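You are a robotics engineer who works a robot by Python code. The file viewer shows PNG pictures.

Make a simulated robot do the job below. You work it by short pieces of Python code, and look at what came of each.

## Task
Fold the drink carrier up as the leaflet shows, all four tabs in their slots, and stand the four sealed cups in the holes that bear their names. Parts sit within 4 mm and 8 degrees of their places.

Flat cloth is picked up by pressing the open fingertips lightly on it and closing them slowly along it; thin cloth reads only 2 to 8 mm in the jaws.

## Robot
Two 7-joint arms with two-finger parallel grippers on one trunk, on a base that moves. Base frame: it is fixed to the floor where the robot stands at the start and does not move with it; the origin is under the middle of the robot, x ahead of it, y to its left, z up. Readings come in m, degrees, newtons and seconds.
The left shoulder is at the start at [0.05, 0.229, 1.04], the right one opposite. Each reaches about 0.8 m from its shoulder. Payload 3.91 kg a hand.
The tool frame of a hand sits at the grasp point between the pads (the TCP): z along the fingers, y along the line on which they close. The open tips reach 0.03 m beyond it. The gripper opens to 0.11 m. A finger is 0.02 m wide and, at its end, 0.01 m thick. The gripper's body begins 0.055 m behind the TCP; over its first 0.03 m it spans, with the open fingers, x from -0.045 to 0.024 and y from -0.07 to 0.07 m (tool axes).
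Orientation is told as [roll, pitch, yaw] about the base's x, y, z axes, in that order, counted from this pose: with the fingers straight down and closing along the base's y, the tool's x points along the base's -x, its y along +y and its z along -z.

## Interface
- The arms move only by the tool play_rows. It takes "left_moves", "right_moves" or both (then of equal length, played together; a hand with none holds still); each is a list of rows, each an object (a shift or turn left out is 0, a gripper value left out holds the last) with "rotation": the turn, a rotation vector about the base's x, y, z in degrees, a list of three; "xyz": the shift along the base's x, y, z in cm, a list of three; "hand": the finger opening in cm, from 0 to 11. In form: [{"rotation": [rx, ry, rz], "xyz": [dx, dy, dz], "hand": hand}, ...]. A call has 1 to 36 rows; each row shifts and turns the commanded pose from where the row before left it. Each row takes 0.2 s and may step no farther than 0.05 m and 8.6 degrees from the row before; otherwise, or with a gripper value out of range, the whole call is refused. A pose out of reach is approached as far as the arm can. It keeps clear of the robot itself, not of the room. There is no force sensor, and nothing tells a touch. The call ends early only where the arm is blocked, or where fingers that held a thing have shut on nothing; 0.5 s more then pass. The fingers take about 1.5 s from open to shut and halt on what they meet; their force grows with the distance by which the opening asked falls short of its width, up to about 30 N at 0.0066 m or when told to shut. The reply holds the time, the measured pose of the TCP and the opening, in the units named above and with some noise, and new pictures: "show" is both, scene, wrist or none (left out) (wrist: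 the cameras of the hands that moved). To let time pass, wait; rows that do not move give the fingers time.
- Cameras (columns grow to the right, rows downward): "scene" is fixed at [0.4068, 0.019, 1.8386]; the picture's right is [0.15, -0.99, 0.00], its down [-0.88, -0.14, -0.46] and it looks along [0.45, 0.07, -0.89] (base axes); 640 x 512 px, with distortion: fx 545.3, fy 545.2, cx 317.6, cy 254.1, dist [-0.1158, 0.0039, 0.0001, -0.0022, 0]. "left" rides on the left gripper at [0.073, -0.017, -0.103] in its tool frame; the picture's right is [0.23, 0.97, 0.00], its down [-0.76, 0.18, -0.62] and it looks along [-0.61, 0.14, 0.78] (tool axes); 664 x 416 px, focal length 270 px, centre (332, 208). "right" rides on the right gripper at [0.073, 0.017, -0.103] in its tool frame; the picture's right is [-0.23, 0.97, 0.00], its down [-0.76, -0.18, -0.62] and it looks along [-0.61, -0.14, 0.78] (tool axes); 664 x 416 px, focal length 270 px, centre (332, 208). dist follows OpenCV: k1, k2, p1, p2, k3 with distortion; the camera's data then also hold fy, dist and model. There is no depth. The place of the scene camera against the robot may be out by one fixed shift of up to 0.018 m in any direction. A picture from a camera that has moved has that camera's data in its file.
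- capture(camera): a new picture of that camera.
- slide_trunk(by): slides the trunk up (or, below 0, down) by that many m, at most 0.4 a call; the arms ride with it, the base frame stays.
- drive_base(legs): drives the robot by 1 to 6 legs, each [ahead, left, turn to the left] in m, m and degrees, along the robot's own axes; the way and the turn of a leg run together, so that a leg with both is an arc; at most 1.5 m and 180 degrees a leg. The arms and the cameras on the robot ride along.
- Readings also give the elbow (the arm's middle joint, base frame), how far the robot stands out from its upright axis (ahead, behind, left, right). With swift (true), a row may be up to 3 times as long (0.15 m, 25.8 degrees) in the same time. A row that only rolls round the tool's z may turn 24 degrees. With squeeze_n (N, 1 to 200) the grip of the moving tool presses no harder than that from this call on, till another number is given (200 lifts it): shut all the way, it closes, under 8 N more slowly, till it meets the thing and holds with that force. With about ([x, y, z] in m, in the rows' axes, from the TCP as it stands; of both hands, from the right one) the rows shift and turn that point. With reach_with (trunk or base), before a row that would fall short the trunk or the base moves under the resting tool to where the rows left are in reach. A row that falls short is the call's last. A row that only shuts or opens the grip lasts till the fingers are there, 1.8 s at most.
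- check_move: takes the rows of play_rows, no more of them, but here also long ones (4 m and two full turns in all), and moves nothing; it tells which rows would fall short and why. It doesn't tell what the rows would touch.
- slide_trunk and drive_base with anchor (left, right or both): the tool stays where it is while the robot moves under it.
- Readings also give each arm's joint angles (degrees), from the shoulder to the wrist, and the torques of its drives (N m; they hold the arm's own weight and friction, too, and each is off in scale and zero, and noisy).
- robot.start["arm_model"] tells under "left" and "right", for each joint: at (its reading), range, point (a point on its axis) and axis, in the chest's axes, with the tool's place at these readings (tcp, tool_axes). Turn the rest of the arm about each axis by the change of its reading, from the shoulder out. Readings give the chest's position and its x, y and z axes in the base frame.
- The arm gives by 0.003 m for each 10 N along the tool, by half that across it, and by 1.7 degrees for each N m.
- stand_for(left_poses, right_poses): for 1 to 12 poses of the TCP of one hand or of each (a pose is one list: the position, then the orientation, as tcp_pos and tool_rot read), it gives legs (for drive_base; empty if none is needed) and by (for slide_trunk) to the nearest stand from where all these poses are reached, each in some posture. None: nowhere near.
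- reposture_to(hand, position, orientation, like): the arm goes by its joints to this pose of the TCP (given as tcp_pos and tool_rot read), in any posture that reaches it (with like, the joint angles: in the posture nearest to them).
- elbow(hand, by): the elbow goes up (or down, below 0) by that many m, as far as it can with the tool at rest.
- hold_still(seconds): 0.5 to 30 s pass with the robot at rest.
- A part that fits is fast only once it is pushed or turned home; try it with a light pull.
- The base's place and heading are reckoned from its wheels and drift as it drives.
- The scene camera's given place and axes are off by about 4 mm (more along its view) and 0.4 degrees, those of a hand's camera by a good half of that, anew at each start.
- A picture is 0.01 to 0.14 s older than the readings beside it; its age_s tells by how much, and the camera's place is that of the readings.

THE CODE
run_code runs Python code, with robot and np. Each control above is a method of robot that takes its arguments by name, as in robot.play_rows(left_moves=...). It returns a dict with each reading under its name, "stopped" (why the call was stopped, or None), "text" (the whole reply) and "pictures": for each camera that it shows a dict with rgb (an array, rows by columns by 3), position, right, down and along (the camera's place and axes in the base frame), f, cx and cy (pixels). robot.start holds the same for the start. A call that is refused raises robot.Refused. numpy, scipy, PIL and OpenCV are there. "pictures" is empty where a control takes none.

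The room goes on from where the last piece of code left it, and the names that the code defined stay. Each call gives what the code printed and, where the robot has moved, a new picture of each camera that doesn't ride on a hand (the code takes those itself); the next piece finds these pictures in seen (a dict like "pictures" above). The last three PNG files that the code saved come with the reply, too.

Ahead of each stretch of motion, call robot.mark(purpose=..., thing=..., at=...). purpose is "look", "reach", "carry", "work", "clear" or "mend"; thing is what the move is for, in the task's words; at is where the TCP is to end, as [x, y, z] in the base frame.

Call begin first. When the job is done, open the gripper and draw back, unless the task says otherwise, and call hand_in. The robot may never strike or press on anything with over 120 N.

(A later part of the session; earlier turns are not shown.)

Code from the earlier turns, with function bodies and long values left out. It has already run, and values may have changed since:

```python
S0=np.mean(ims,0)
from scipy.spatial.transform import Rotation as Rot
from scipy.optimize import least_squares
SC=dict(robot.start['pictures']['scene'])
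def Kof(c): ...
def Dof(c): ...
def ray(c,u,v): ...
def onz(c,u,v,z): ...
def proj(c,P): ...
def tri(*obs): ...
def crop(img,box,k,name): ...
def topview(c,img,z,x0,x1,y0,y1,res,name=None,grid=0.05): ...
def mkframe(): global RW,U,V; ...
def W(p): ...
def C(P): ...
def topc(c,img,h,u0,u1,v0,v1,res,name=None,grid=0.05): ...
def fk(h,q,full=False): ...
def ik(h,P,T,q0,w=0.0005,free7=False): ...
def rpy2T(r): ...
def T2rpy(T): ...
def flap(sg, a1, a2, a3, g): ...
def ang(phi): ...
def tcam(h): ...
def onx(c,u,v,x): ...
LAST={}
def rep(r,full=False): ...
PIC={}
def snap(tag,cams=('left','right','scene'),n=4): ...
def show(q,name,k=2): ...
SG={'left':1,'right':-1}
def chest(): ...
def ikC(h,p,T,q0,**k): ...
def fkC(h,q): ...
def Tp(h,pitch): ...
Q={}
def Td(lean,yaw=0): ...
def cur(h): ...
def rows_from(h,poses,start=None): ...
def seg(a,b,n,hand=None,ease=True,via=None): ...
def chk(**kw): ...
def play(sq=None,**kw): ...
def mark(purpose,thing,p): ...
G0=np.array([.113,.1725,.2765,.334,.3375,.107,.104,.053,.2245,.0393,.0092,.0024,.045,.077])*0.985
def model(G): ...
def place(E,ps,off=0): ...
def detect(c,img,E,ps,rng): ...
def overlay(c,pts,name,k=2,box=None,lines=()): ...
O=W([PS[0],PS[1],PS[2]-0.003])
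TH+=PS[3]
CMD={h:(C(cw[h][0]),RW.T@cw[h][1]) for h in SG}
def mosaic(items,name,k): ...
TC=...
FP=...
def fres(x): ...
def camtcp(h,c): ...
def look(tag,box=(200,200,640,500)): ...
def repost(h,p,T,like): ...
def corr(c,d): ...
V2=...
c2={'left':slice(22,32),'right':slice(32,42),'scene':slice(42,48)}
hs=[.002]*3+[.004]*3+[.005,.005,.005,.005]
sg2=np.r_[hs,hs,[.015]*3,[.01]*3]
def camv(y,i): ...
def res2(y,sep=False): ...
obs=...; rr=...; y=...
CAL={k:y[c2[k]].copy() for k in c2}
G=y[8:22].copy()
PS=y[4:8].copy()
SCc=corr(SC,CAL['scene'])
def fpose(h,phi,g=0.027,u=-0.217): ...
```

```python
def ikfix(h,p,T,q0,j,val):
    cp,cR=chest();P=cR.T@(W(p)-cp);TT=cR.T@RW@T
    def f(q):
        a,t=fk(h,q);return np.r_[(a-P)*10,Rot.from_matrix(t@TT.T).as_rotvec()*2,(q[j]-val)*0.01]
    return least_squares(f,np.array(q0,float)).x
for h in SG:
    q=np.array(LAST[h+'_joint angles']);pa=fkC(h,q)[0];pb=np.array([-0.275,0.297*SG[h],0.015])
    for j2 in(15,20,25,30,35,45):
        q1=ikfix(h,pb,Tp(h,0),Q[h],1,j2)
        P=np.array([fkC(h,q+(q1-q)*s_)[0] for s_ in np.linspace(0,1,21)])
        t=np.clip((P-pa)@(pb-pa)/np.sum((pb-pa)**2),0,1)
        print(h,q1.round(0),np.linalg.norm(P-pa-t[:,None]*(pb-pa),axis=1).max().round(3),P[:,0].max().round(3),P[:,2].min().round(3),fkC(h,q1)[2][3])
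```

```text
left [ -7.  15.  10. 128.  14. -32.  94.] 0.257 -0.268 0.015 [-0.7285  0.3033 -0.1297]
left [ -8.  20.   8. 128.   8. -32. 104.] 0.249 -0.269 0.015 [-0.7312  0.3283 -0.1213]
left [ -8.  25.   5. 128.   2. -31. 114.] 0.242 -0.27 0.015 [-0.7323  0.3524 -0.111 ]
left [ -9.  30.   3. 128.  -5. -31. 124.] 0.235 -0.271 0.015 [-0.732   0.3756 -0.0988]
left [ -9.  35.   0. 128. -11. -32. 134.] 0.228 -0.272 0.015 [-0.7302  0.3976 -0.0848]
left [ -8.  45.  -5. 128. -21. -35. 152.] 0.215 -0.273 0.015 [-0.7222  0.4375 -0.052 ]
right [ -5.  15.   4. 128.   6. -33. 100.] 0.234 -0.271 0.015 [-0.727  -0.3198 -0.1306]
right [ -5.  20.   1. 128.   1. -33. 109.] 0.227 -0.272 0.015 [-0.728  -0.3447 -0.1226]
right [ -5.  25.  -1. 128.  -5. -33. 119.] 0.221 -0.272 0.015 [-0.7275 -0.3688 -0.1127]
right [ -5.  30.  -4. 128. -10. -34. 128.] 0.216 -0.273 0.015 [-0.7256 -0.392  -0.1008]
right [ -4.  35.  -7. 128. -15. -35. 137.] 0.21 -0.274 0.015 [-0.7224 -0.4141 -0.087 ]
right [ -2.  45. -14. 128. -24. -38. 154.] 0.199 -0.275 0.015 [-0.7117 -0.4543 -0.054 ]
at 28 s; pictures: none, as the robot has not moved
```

```python
def dev(h,q,q1):
    q=np.array(q);q1=np.array(q1);P=np.array([fkC(h,q+(q1-q)*s_)[0] for s_ in np.linspace(0,1,21)]);pa,pb=P[0],P[-1]
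    t=np.clip((P-pa)@(pb-pa)/np.sum((pb-pa)**2),0,1)
    return np.linalg.norm(P-pa-t[:,None]*(pb-pa),axis=1).max().round(3),np.linalg.norm(P-pa-np.linspace(0,1,21)[:,None]*(pb-pa),axis=1).max().round(3),P[:,0].max().round(3),P[:,2].min().round(3)
for h in SG:
    print('earlier',dev(h,PIC['p5']['st'][h+'_joint angles'],LAST[h+'_joint angles']))
    for vv in(0.26,0.23):
      pb=np.array([-0.275,vv*SG[h],0.02])
      for j2 in(25,35,45):
        q1=ikfix(h,pb,Tp(h,0),Q[h],1,j2);print(h,vv,q1.round(0),dev(h,LAST[h+'_joint angles'],q1))
```

```text
earlier (np.float64(0.285), np.float64(0.294), np.float64(-0.278), np.float64(0.064))
left 0.26 [ -6.  25.  -3. 130. -10. -36. 123.] (np.float64(0.254), np.float64(0.255), np.float64(-0.273), np.float64(0.02))
left 0.26 [ -5.  35.  -8. 130. -19. -39. 139.] (np.float64(0.236), np.float64(0.239), np.float64(-0.274), np.float64(0.02))
left 0.26 [ -2.  45. -15. 130. -26. -43. 154.] (np.float64(0.217), np.float64(0.223), np.float64(-0.275), np.float64(0.019))
left 0.23 [ -3.  25. -10. 131. -19. -40. 129.] (np.float64(0.238), np.float64(0.252), np.float64(-0.275), np.float64(0.02))
left 0.23 [ -0.  35. -16. 131. -25. -44. 144.] (np.float64(0.219), np.float64(0.236), np.float64(-0.275), np.float64(0.02))
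left 0.23 [  4.  45. -25. 131. -30. -49. 157.] (np.float64(0.2), np.float64(0.22), np.float64(-0.275), np.float64(0.01))
earlier (np.float64(0.291), np.float64(0.299), np.float64(-0.279), np.float64(0.063))
right 0.26 [ -2.  25. -10. 129. -15. -38. 127.] (np.float64(0.236), np.float64(0.236), np.float64(-0.275), np.float64(0.02))
right 0.26 [  1.  35. -16. 129. -23. -42. 142.] (np.float64(0.221), np.float64(0.223), np.float64(-0.275), np.float64(0.02))
right 0.26 [  6.  45. -25. 129. -28. -47. 157.] (np.float64(0.204), np.float64(0.209), np.float64(-0.275), np.float64(0.013))
right 0.23 [  1.  25. -17. 129. -23. -43. 133.] (np.float64(0.222), np.float64(0.234), np.float64(-0.275), np.float64(0.02))
right 0.23 [  6.  35. -25. 129. -28. -47. 147.] (np.float64(0.205), np.float64(0.221), np.float64(-0.275), np.float64(0.02))
right 0.23 [ 13.  45. -35. 129. -32. -53. 160.] (np.float64(0.188), np.float64(0.208), np.float64(-0.275), np.float64(0.0))
at 28 s; pictures: none, as the robot has not moved
```

```python
h='right';p=np.array([-0.275,-0.29,0.03]);q1=ikfix(h,p,Tp(h,0),Q[h],1,35);print(q1)
mark('reach','drink carrier end flap',p)
try: r=repost(h,p,Tp(h,0),q1);print(r['text'][:300])
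except robot.Refused as e: print(h,'refused',e)
```

```text
[ -1.7772  35.      -7.9597 129.5507 -13.2945 -38.2745 135.2093]
t 28.5 stopped None
left C [-0.2896  0.295   0.0697] [-89.9, 0.0, 106.6] open 0.0219 q [62.4, 83.2, -85.1, 135.9, 152.4, 56.8, 15.8] tq [5.41, 2.7, 5.13, 1.6, -0.71, 0.27, -0.03]
right C [-0.2748 -0.2904  0.0292] [90.3, 0.1, -73.4] open 0.0221 q [51.7, 71.6, -79.2, 129.1, 146.6, 59.0, 14.5] tq [7.1, 5.43, 5.19, 1.97, -0.81, 0.14, 0.02]
base [0.1551, -0.3068, 15.4] [0.1547, -0.306, 0.9502]
t: 28.5
left_tcp_pos: [0.5269, 0.121, 0.8508]
left_tool_rot: [-89.9, 0.0, 106.6]
left_opening: 0.0219
left_joint angles: [62.4, 83.2, -85.1, 135.9, 152.4, 56.8, 15.8]
left_joint torques: [5.41, 2.7, 5.13, 1.6, -0.71, 0.27, -0.03]
left_elbow: [0.1085, 0.2367, 0.9263]
right_tcp_pos: [0.7074, -0.4361,
at 29 s; pictures: scene
```

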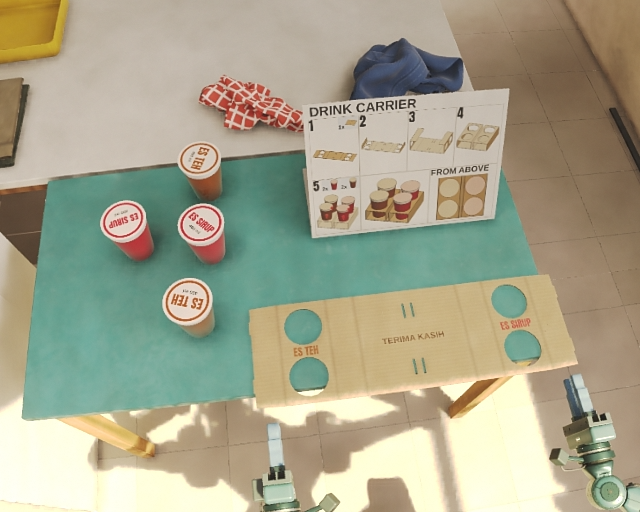

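```python
for h in SG:
    q=np.array(LAST[h+'_joint angles']);pb=np.array([-0.275,0.29*SG[h],0.03])
    for j2 in(35,40,45,50,55):
        q1=ikfix(h,pb,Tp(h,0),Q[h],1,j2);print(h,q1.round(0),dev(h,q,q1))
    print('elbow now',fkC(h,q)[2][3])
    for j2 in(60,50,45,40):
        qa=ikfix(h,pb,Tp(h,0),q,1,j2);q1=ikfix(h,pb,Tp(h,0),Q[h],1,35);print('  via',qa.round(0),fkC(h,qa)[2][3],dev(h,qa,q1))
```

```text
left [ -7.  35.  -0. 130.  -9. -35. 132.] (np.float64(0.236), np.float64(0.243), np.float64(-0.273), np.float64(0.03))
left [ -7.  40.  -3. 130. -13. -36. 140.] (np.float64(0.229), np.float64(0.235), np.float64(-0.273), np.float64(0.03))
left [ -6.  45.  -6. 130. -18. -38. 149.] (np.float64(0.222), np.float64(0.226), np.float64(-0.274), np.float64(0.03))
left [ -5.  50.  -9. 130. -22. -40. 157.] (np.float64(0.214), np.float64(0.218), np.float64(-0.275), np.float64(0.028))
left [ -4.  55. -13. 130. -25. -42. 164.] (np.float64(0.207), np.float64(0.21), np.float64(-0.275), np.float64(0.018))
elbow now [-0.6579  0.5241  0.1445]
  via [ -1.  60. -18. 130. 152.  44.  -9.] [-0.6932  0.4846  0.0085] (np.float64(0.134), np.float64(0.134), np.float64(-0.275), np.float64(0.03))
  via [ -5.  50.  -9. 130. 158.  39. -23.] [-0.7083  0.4549 -0.0335] (np.float64(0.123), np.float64(0.123), np.float64(-0.275), np.float64(0.03))
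  via [ -6.  45.  -6. 130. 162.  38. -31.] [-0.7139  0.4373 -0.0524] (np.float64(0.12), np.float64(0.12), np.float64(-0.275), np.float64(0.029))
  via [ -7.  40.  -3. 130. 167.  36. -40.] [-0.7181  0.4181 -0.0698] (np.float64(0.117), np.float64(0.117), np.float64(-0.275), np.float64(0.029))
right [ -2.  35.  -8. 130. -13. -38. 135.] (np.float64(0.221), np.float64(0.222), np.float64(-0.274), np.float64(0.029))
right [ -1.  40. -11. 130. -17. -40. 143.] (np.float64(0.215), np.float64(0.215), np.float64(-0.274), np.float64(0.029))
right [  1.  45. -15. 130. -21. -41. 151.] (np.float64(0.208), np.float64(0.208), np.float64(-0.274), np.float64(0.025))
right [  3.  50. -19. 130. -24. -43. 158.] (np.float64(0.201), np.float64(0.201), np.float64(-0.274), np.float64(0.014))
right [  6.  55. -25. 130. -27. -46. 165.] (np.float64(0.195), np.float64(0.195), np.float64(-0.274), np.float64(0.0))
elbow now [-0.6328 -0.5278  0.0999]
  via [ 11.  60. -32. 130. 151.  48.  -8.] [-0.677  -0.5023  0.0116] (np.float64(0.151), np.float64(0.151), np.float64(-0.275), np.float64(0.03))
  via [  3.  50. -19. 130. 156.  43. -22.] [-0.6956 -0.472  -0.0338] (np.float64(0.135), np.float64(0.135), np.float64(-0.275), np.float64(0.029))
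  via [  1.  45. -15. 130. 159.  41. -29.] [-0.7026 -0.4542 -0.0534] (np.float64(0.13), np.float64(0.13), np.float64(-0.275), np.float64(0.028))
  via [ -1.  40. -11. 130. 163.  40. -37.] [-0.7083 -0.4348 -0.071 ] (np.float64(0.127), np.float64(0.127), np.float64(-0.275), np.float64(0.028))
at 29 s; pictures: none, as the robot has not moved
```

```python
h='right';p=np.array([-0.265,-0.297,0.01])
mark('reach','drink carrier end flap',p)
r=robot.elbow(hand=h,by=-0.14);rep(r)
q1=ikfix(h,p,Tp(h,0),Q[h],1,33);print(q1,dev(h,LAST[h+'_joint angles'],q1))
try: r=repost(h,p,Tp(h,0),q1)
except robot.Refused as e: print(h,'refused',e)
chk(**{h:[fpose(h,p) for p in range(0,271,10)]});
```

```text
t 30.6 stopped None
left C [-0.2894  0.295   0.0695] [-89.9, 0.0, 106.6] open 0.0219 q [62.5, 83.2, -85.0, 135.9, 152.6, 56.8, 15.7] tq [6.19, 2.99, 5.22, 1.91, -0.74, 0.29, 0.01]
right C [-0.2749 -0.2905  0.0294] [90.2, 0.1, -73.4] open 0.0221 q [2.3, 47.7, -17.4, 129.2, 157.1, 42.3, -24.6] tq [5.91, 6.17, 4.51, 4.16, -0.45, -0.56, -0.06]
base [0.1551, -0.3069, 15.4] [0.1526, -0.3068, 0.9492]
[ -1.8908  33.      -7.489  124.9977 -13.9994 -33.6564 134.4238] (np.float64(0.116), np.float64(0.126), np.float64(-0.265), np.float64(0.01))
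t 34.8 stopped None
left C [-0.2894  0.2951  0.0692] [-89.9, 0.0, 106.6] open 0.0219 q [62.4, 83.2, -85.1, 135.9, 152.6, 56.8, 15.7] tq [6.38, 3.3, 5.31, 2.29, -0.57, 0.18, 0.0]
right C [-0.2664 -0.2979  0.0087] [89.9, 0.1, -73.4] open 0.0221 q [-2.1, 34.0, -7.8, 125.1, -14.7, -33.8, 136.1] tq [5.95, 4.97, 3.5, 5.44, -0.29, 0.61, -0.02]
base [0.1551, -0.3068, 15.4] [0.1526, -0.3067, 0.9492]
every row is in reach
at 35 s; pictures: scene
```

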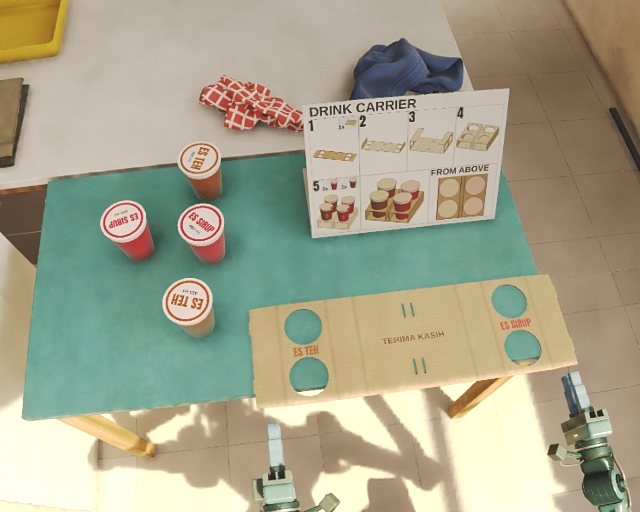

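```python
h='left';p=np.array([-0.265,0.297,0.01])
mark('reach','drink carrier end flap',p)
r=robot.elbow(hand=h,by=-0.13);rep(r)
q1=ikfix(h,p,Tp(h,0),Q[h],1,38);print(q1,dev(h,LAST[h+'_joint angles'],q1))
try: r=repost(h,p,Tp(h,0),q1)
except robot.Refused as e: print(h,'refused',e)
chk(**{h:[fpose(h,p) for p in range(0,271,10)]})
s=look('p7')
overlay(s['leftc'],place(model(G),PS),'a.png');overlay(s['rightc'],place(model(G),PS),'b.png')
```

```text
t 37.0 stopped None
left C [-0.2897  0.2953  0.0695] [-89.9, 0.0, 106.6] open 0.0219 q [-4.5, 60.4, -7.0, 136.0, 163.9, 45.8, -18.5] tq [5.42, 6.9, 4.41, 3.9, -0.61, -0.37, 0.02]
right C [-0.2664 -0.2976  0.0091] [89.9, 0.1, -73.4] open 0.0221 q [-2.0, 34.1, -7.9, 125.2, -14.5, -33.9, 136.0] tq [6.21, 5.8, 3.24, 5.17, -0.25, 0.64, -0.04]
base [0.1551, -0.3068, 15.4] [0.1526, -0.3067, 0.9488]
[ -6.2043  38.      -3.0478 125.5631 -14.473  -32.0518 139.9913] (np.float64(0.107), np.float64(0.128), np.float64(-0.265), np.float64(0.01))
t 41.6 stopped None
left C [-0.2654  0.2975  0.0115] [-89.8, 0.1, 106.6] open 0.0219 q [-6.5, 37.8, -2.8, 125.8, -14.4, -32.1, 139.8] tq [4.69, 5.54, 3.32, 5.73, -0.3, 0.66, -0.03]
right C [-0.2664 -0.2976  0.0092] [89.9, 0.1, -73.4] open 0.0221 q [-2.0, 34.0, -7.9, 125.2, -14.6, -33.9, 136.1] tq [6.35, 5.64, 3.36, 5.23, -0.26, 0.68, -0.05]
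base [0.1551, -0.3068, 15.4] [0.1526, -0.3067, 0.9493]
every row is in reach
left camtcp [-0.265   0.2963  0.0106] err [-0.  -0.7  0.6] [-0.07  0.05 -0.  ]
right camtcp [-0.2646 -0.2964  0.0088] err [ 0.4  0.6 -1.2] [0.06 0.07 0.14]
at 42 s; pictures: scene, c.png, a.png, b.png
```

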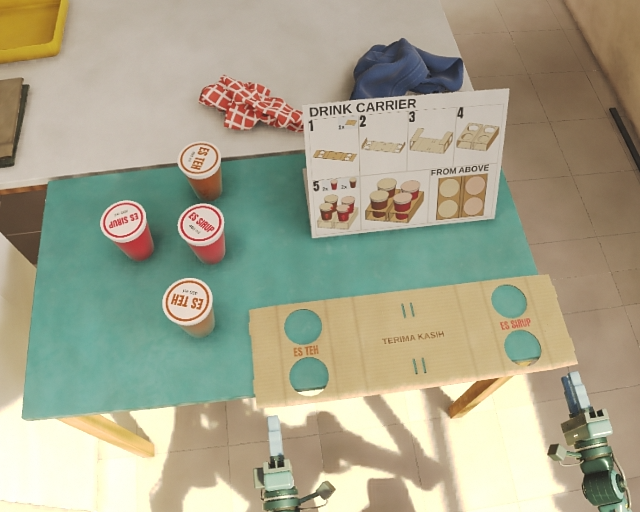

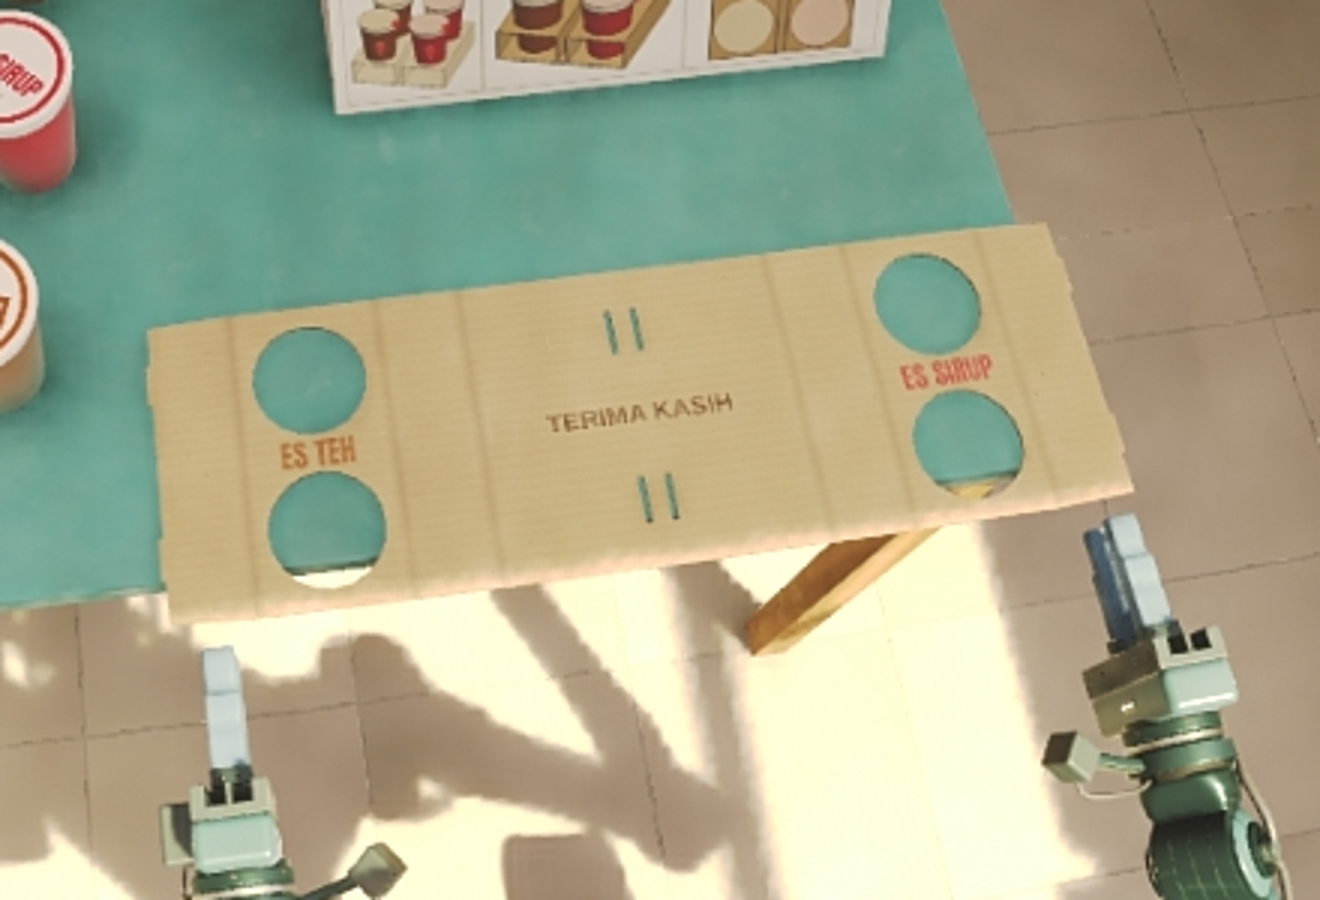

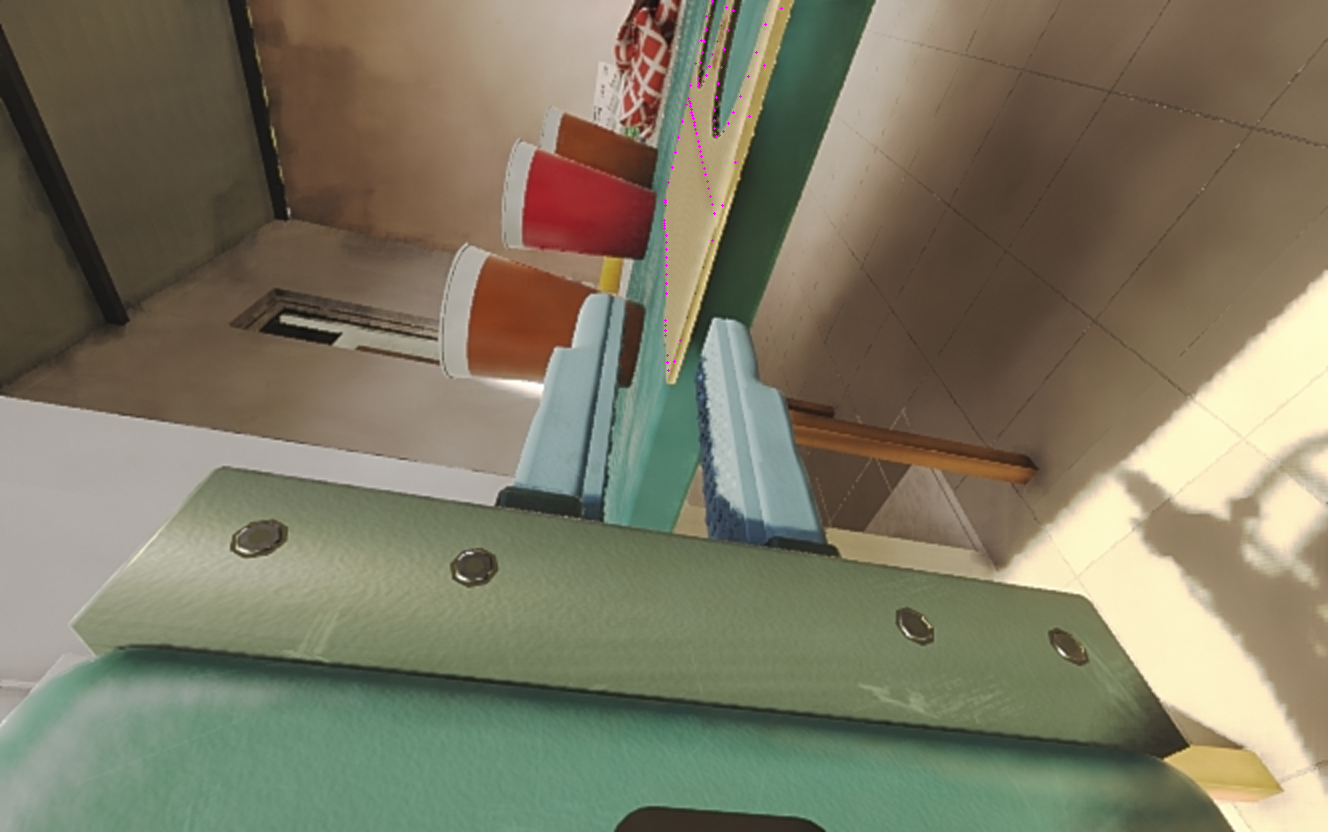

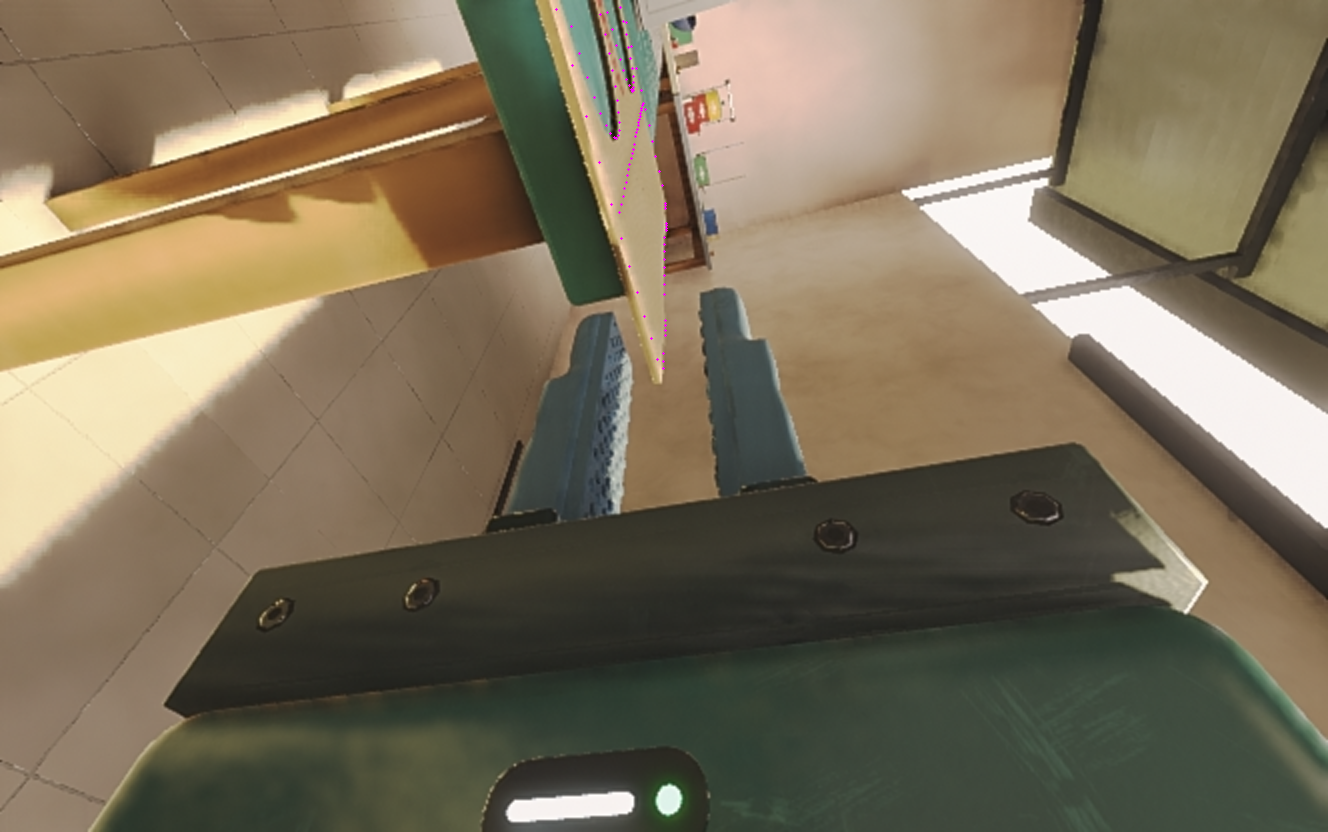

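```python
cw={h:(W(CMD[h][0]),RW@CMD[h][1]) for h in SG}
O0=O.copy();O=W([PS[0],PS[1],PS[2]-0.0014]);TH+=PS[3];mkframe();print(O,np.degrees(TH))
CMD={h:(C(cw[h][0]),RW.T@cw[h][1]) for h in SG};PS=np.array([0,0,0.0014,0])
def onplane(c,u,v,ax,val):
    o,d=ray(c,u,v);o=C(o);d=d@RW;return o+d*(val-o[ax])/d[ax]
print('table corner',onplane(PIC['p7']['rightc'],285,152,1,-0.3035),onplane(corr(PIC['p6']['right'],CAL['right']),222.5,154.5,1,-0.3035))
print('table edge left',onplane(corr(PIC['p5']['left'],CAL['left']),380,135,2,-0.0015),onplane(corr(PIC['p4']['left'],CAL['left']),560,209.5,2,-0.0015))
A1,LW,LD,LF=0.1108,0.058,0.1018,0.0565
GG=0.023;UG=-0.1055
def cpose(h,a1,a2,a3,d=(0,0,0)):
    v,z,T=flap(SG[h],a1,a2,a3,GG);return (np.array([UG,v,z])+d,T,None)
pp={}
for h in SG:
    e=cpose(h,0,0,0,(0,0,0.0005 if h=='right' else -0.0002));pp[h]=seg(CMD[h],e,6,via=[-0.145,e[0][1],0.0])
mark('reach','drink carrier end flaps',cpose('right',0,0,0)[0])
r=play(**pp);s=look('p8')
```

```text
[ 0.7827 -0.1116  0.7809] 16.323278790682856
table corner [-0.0779 -0.3035 -0.0278] [-0.0783 -0.3035 -0.0254]
table edge left [-0.077   0.3311 -0.0015] [-0.0793  0.3615 -0.0015]
t 43.3 stopped None
left C [-0.1062  0.2925  0.0012] [-89.8, 0.1, 106.5] open 0.0219 q [4.0, 34.7, -8.3, 115.2, -13.6, -29.9, 137.1] tq [7.1, 4.24, 3.45, 5.41, -0.26, 0.78, -0.02]
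right C [-0.1058 -0.2932  0.0005] [89.9, 0.1, -73.4] open 0.0221 q [6.9, 30.7, -11.7, 115.0, -13.8, -31.3, 133.8] tq [7.72, 5.32, 3.75, 5.43, -0.26, 0.69, -0.04]
base [0.155, -0.3069, 15.4] [0.1524, -0.3068, 0.9493]
left err mm [-0.7 -1.1  1.4] deg [-0.1  0.2  0.2]
right err mm [-0.3  0.4 -0. ] deg [0.1 0.1 0.3]
left camtcp [-0.106   0.2923  0.0011] err [-0.5 -1.3  1.3] [-0.02  0.11  0.25]
right camtcp [-0.1052 -0.2937  0.0005] err [ 0.3 -0.1  0. ] [0.16 0.15 0.21]
at 43 s; pictures: scene, a.png, b.png, c.png
```

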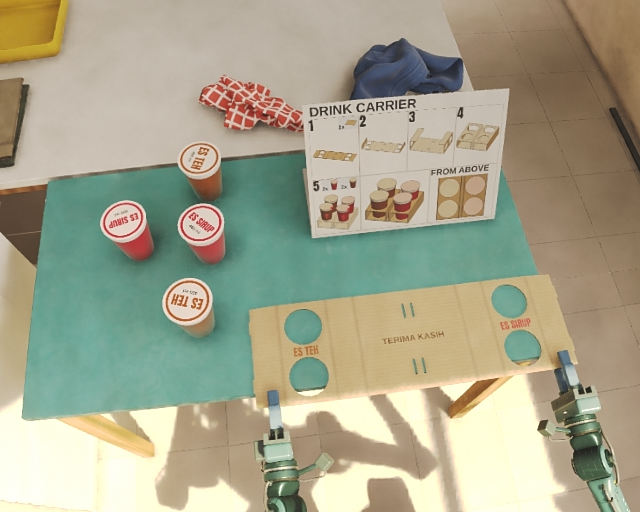

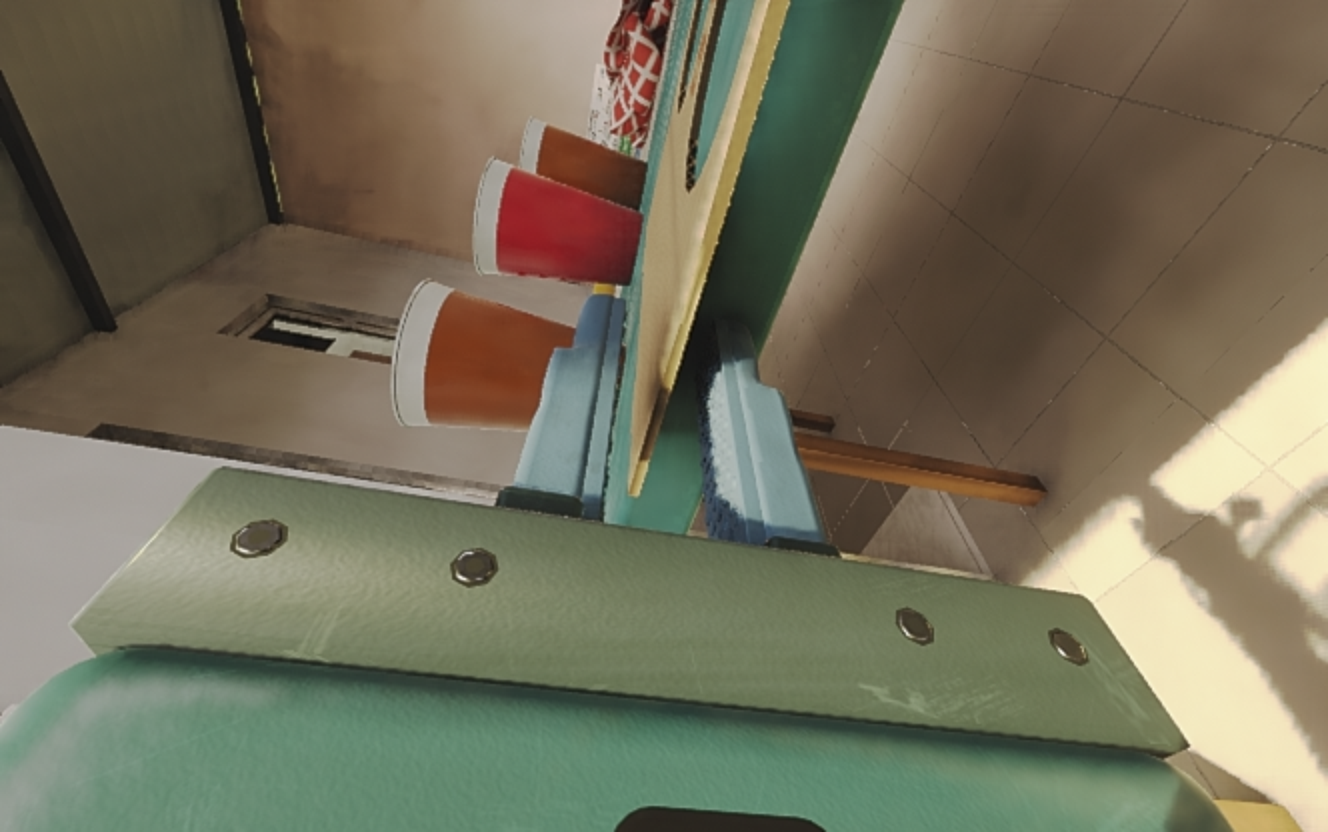

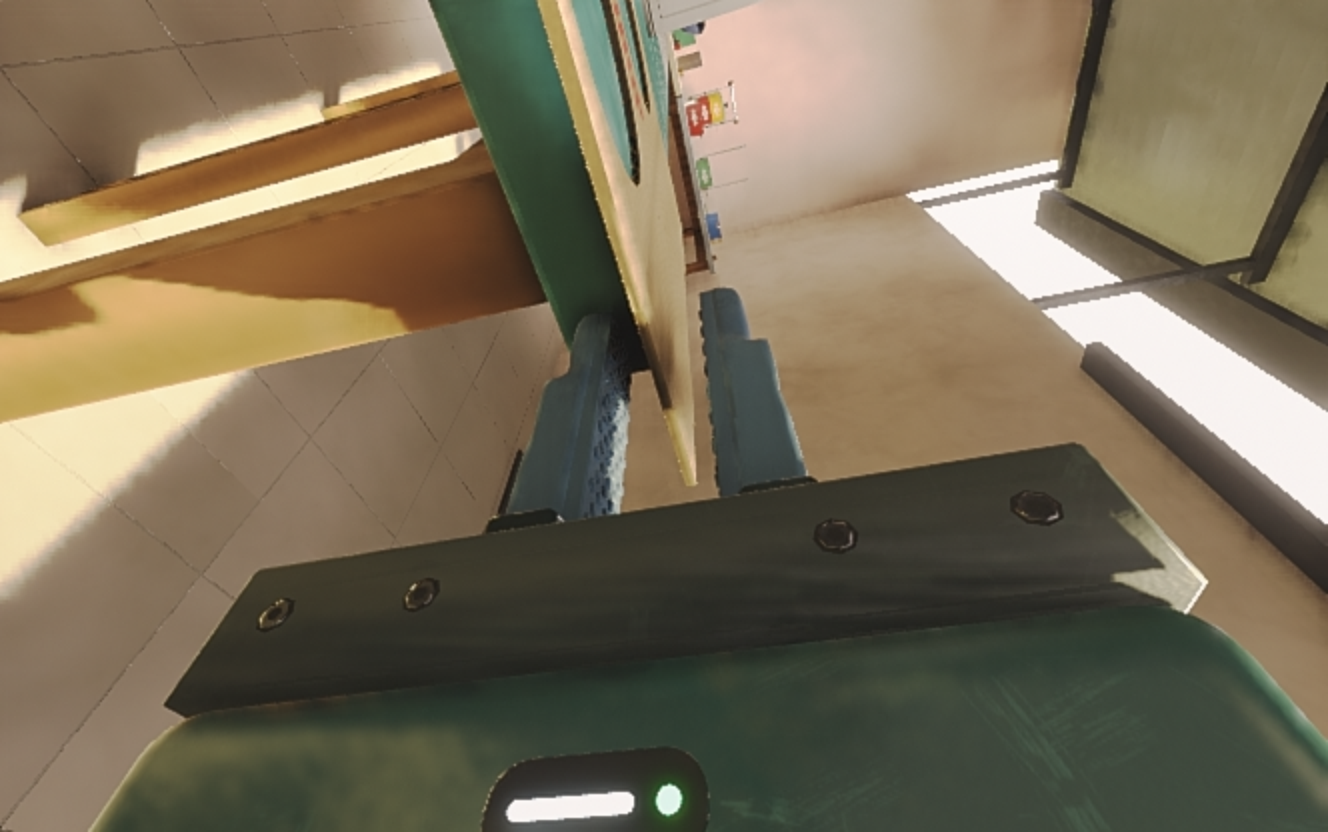

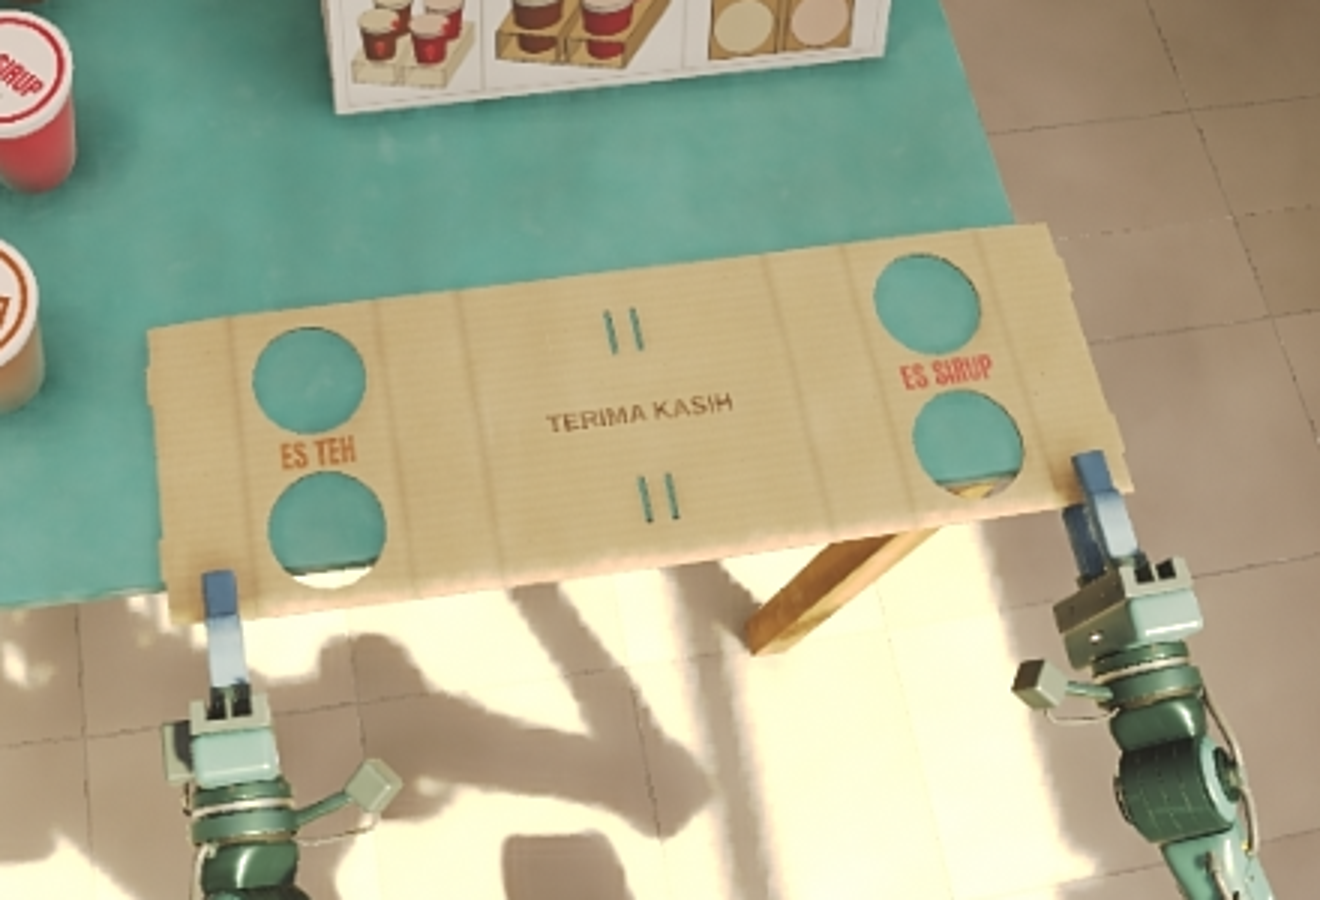

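```python
mark('work','drink carrier end flaps',CMD['right'][0])
r=play(**{h:[(*CMD[h],0)] for h in SG});s=look('p9')
```

```text
t 44.0 stopped None
left C [-0.1065  0.2938  0.0007] [-89.9, 0.1, 106.5] open 0.002 q [4.0, 35.7, -8.9, 115.3, -14.7, -30.0, 139.1] tq [6.48, 4.59, 3.89, 5.13, -0.3, 0.4, -0.02]
right C [-0.1058 -0.2929  0.0005] [90.0, 0.2, -73.8] open 0.0023 q [6.8, 30.1, -11.6, 115.1, -14.6, -31.7, 133.7] tq [7.23, 4.26, 3.71, 5.07, -0.41, 0.74, -0.01]
base [0.1551, -0.3068, 15.4] [0.1526, -0.3068, 0.9495]
left err mm [-1.   0.2  0.9] deg [-0.1  0.1  0.2]
right err mm [-0.3  0.7 -0. ] deg [ 0.2 -0.  -0.1]
left camtcp [-0.1056  0.2923  0.0017] err [-0.1 -1.3  1.9] [-0.05  0.    0.14]
right camtcp [-0.1051 -0.2932  0.0014] err [0.4 0.4 0.9] [ 0.1   0.1  -0.25]
at 44 s; pictures: scene, a.png, b.png, c.png
```

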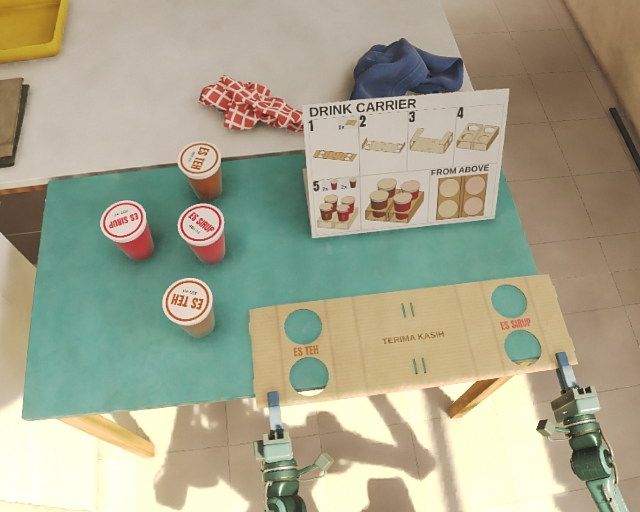

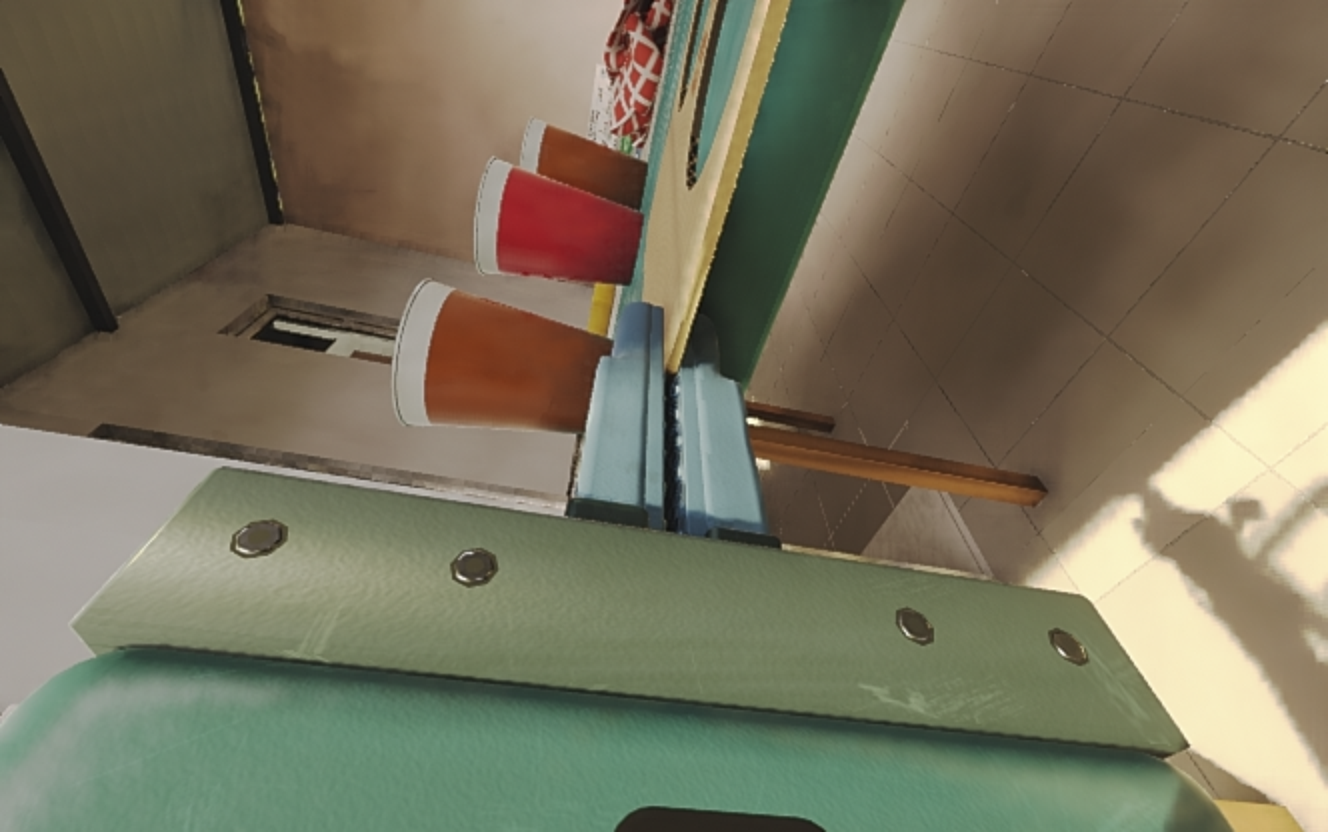

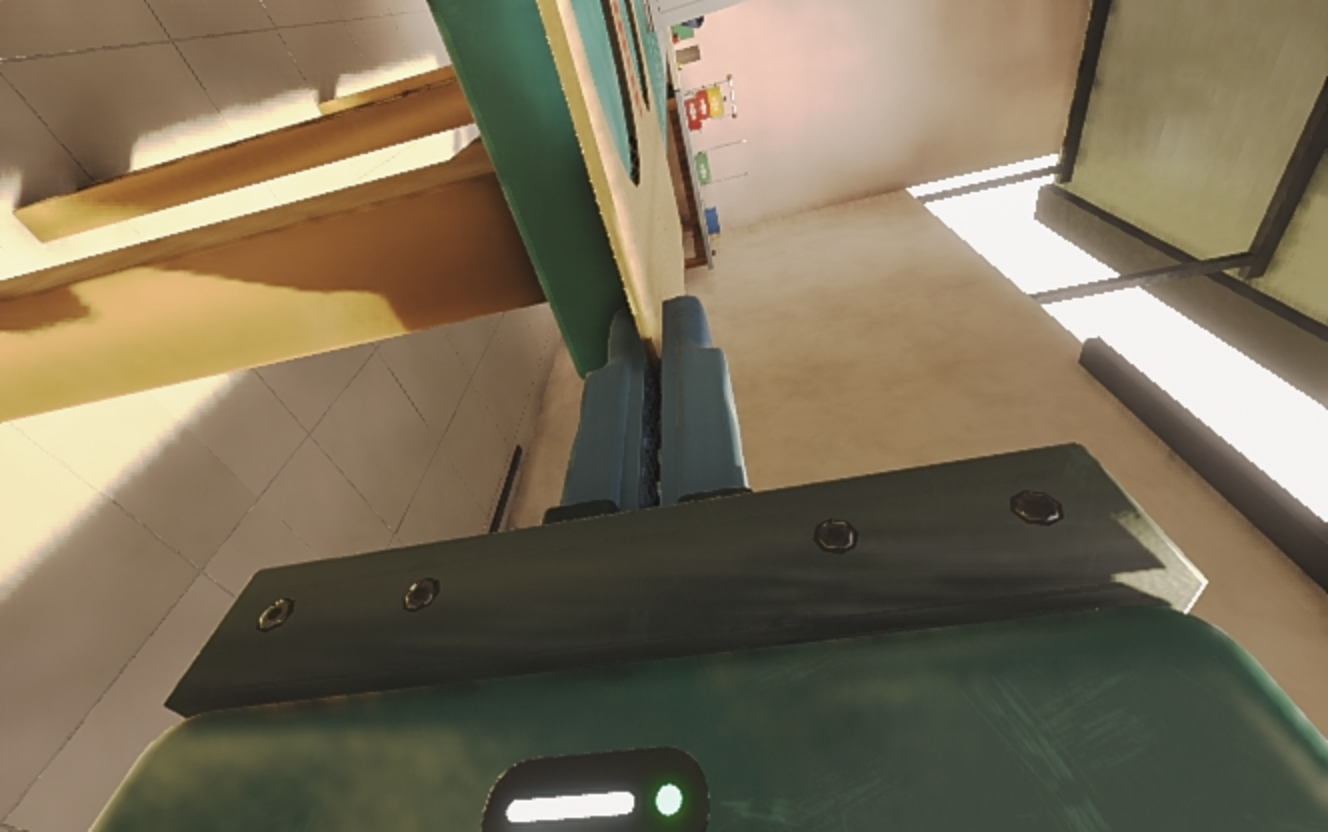

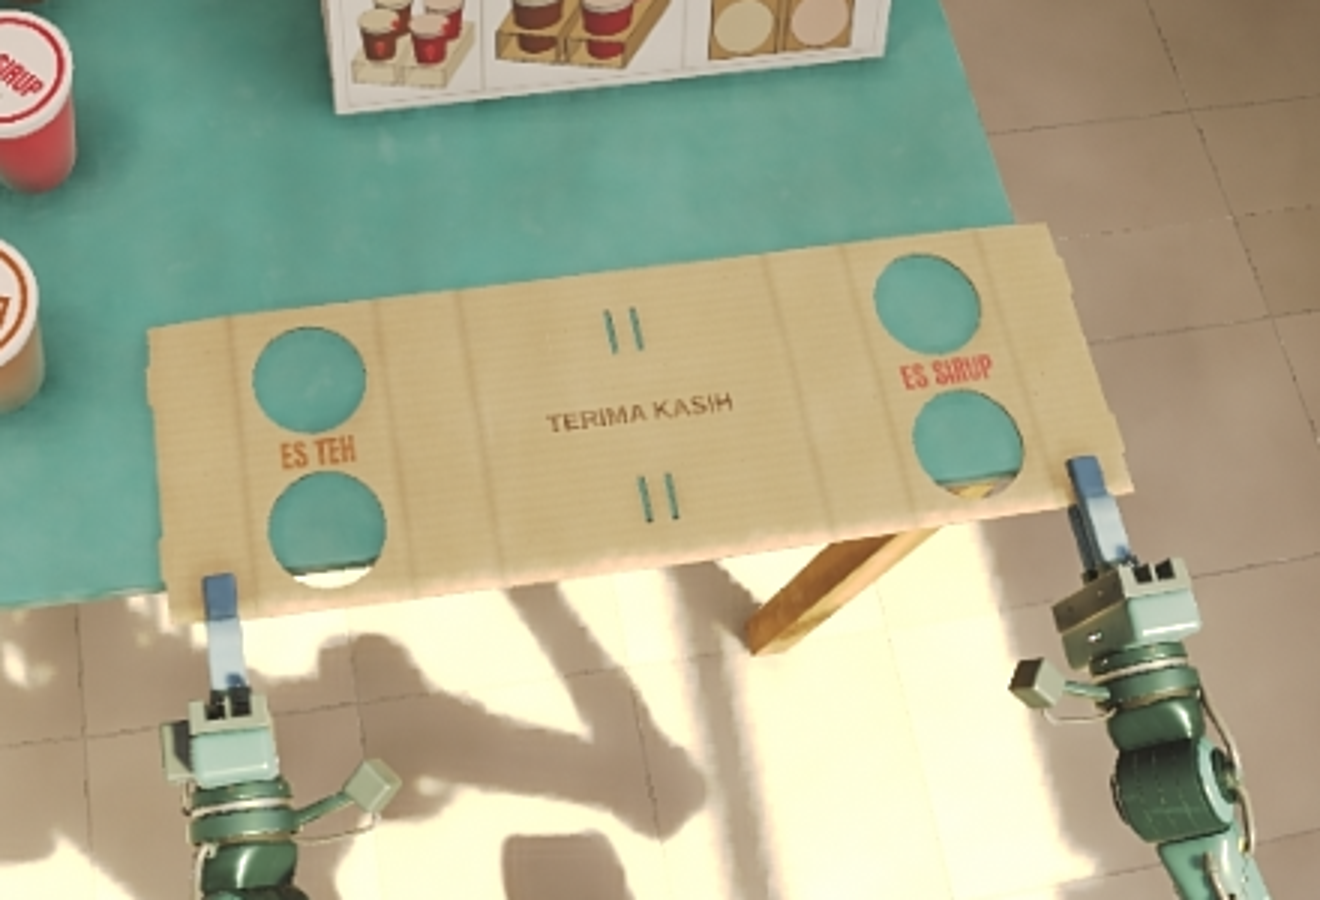

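```python
GR={'left':0.0218,'right':0.0227};OFF={'left':np.array([0,0.0012,-0.0005]),'right':np.array([0,-0.0003,0.0003])};Z0=0.001
def cpose(h,a1,a2,a3,d=(0,0,0)):
    v,z,T=flap(SG[h],a1,a2,a3,GR[h]);return (np.array([UG,v,z+Z0])+OFF[h]+d,T,None)
def ez(n):
    s=np.arange(1,n+1)/n;return 0.5*s+0.5*(3*s*s-2*s**3)
UG=-0.107
pp={h:[cpose(h,0,0,90*e) for e in ez(16)] for h in SG}
mark('work','drink carrier end flaps',pp['right'][-1][0])
r=play(**pp);s=look('p10')
```

```text
t 47.6 stopped None
left C [-0.1079  0.2717  0.0227] [-140.6, -89.4, 156.9] open 0.002 q [21.6, 57.2, -37.4, 118.6, -28.0, -44.8, 84.1] tq [6.43, 6.11, 4.26, 3.38, -0.49, -0.25, -0.26]
right C [-0.1062 -0.2699  0.0239] [121.6, -89.8, -105.5] open 0.0023 q [26.7, 52.4, -42.5, 118.2, -27.1, -48.0, 80.3] tq [7.35, 5.86, 4.33, 3.11, -0.35, 0.19, -0.23]
base [0.1551, -0.3069, 15.4] [0.1523, -0.3069, 0.9495]
left err mm [-0.9 -0.1  0.4] deg [-0.4 -0.5 -0. ]
right err mm [ 0.8  1.  -0.1] deg [ 0.2 -0.1 -0.2]
left camtcp [-0.1069  0.271   0.0245] err [ 0.1 -0.8  2.2] [-0.09 -0.34  0.01]
right camtcp [-0.1055 -0.27    0.0244] err [1.5 0.9 0.4] [ 0.12 -0.05 -0.27]
at 48 s; pictures: scene, a.png, b.png, c.png
```

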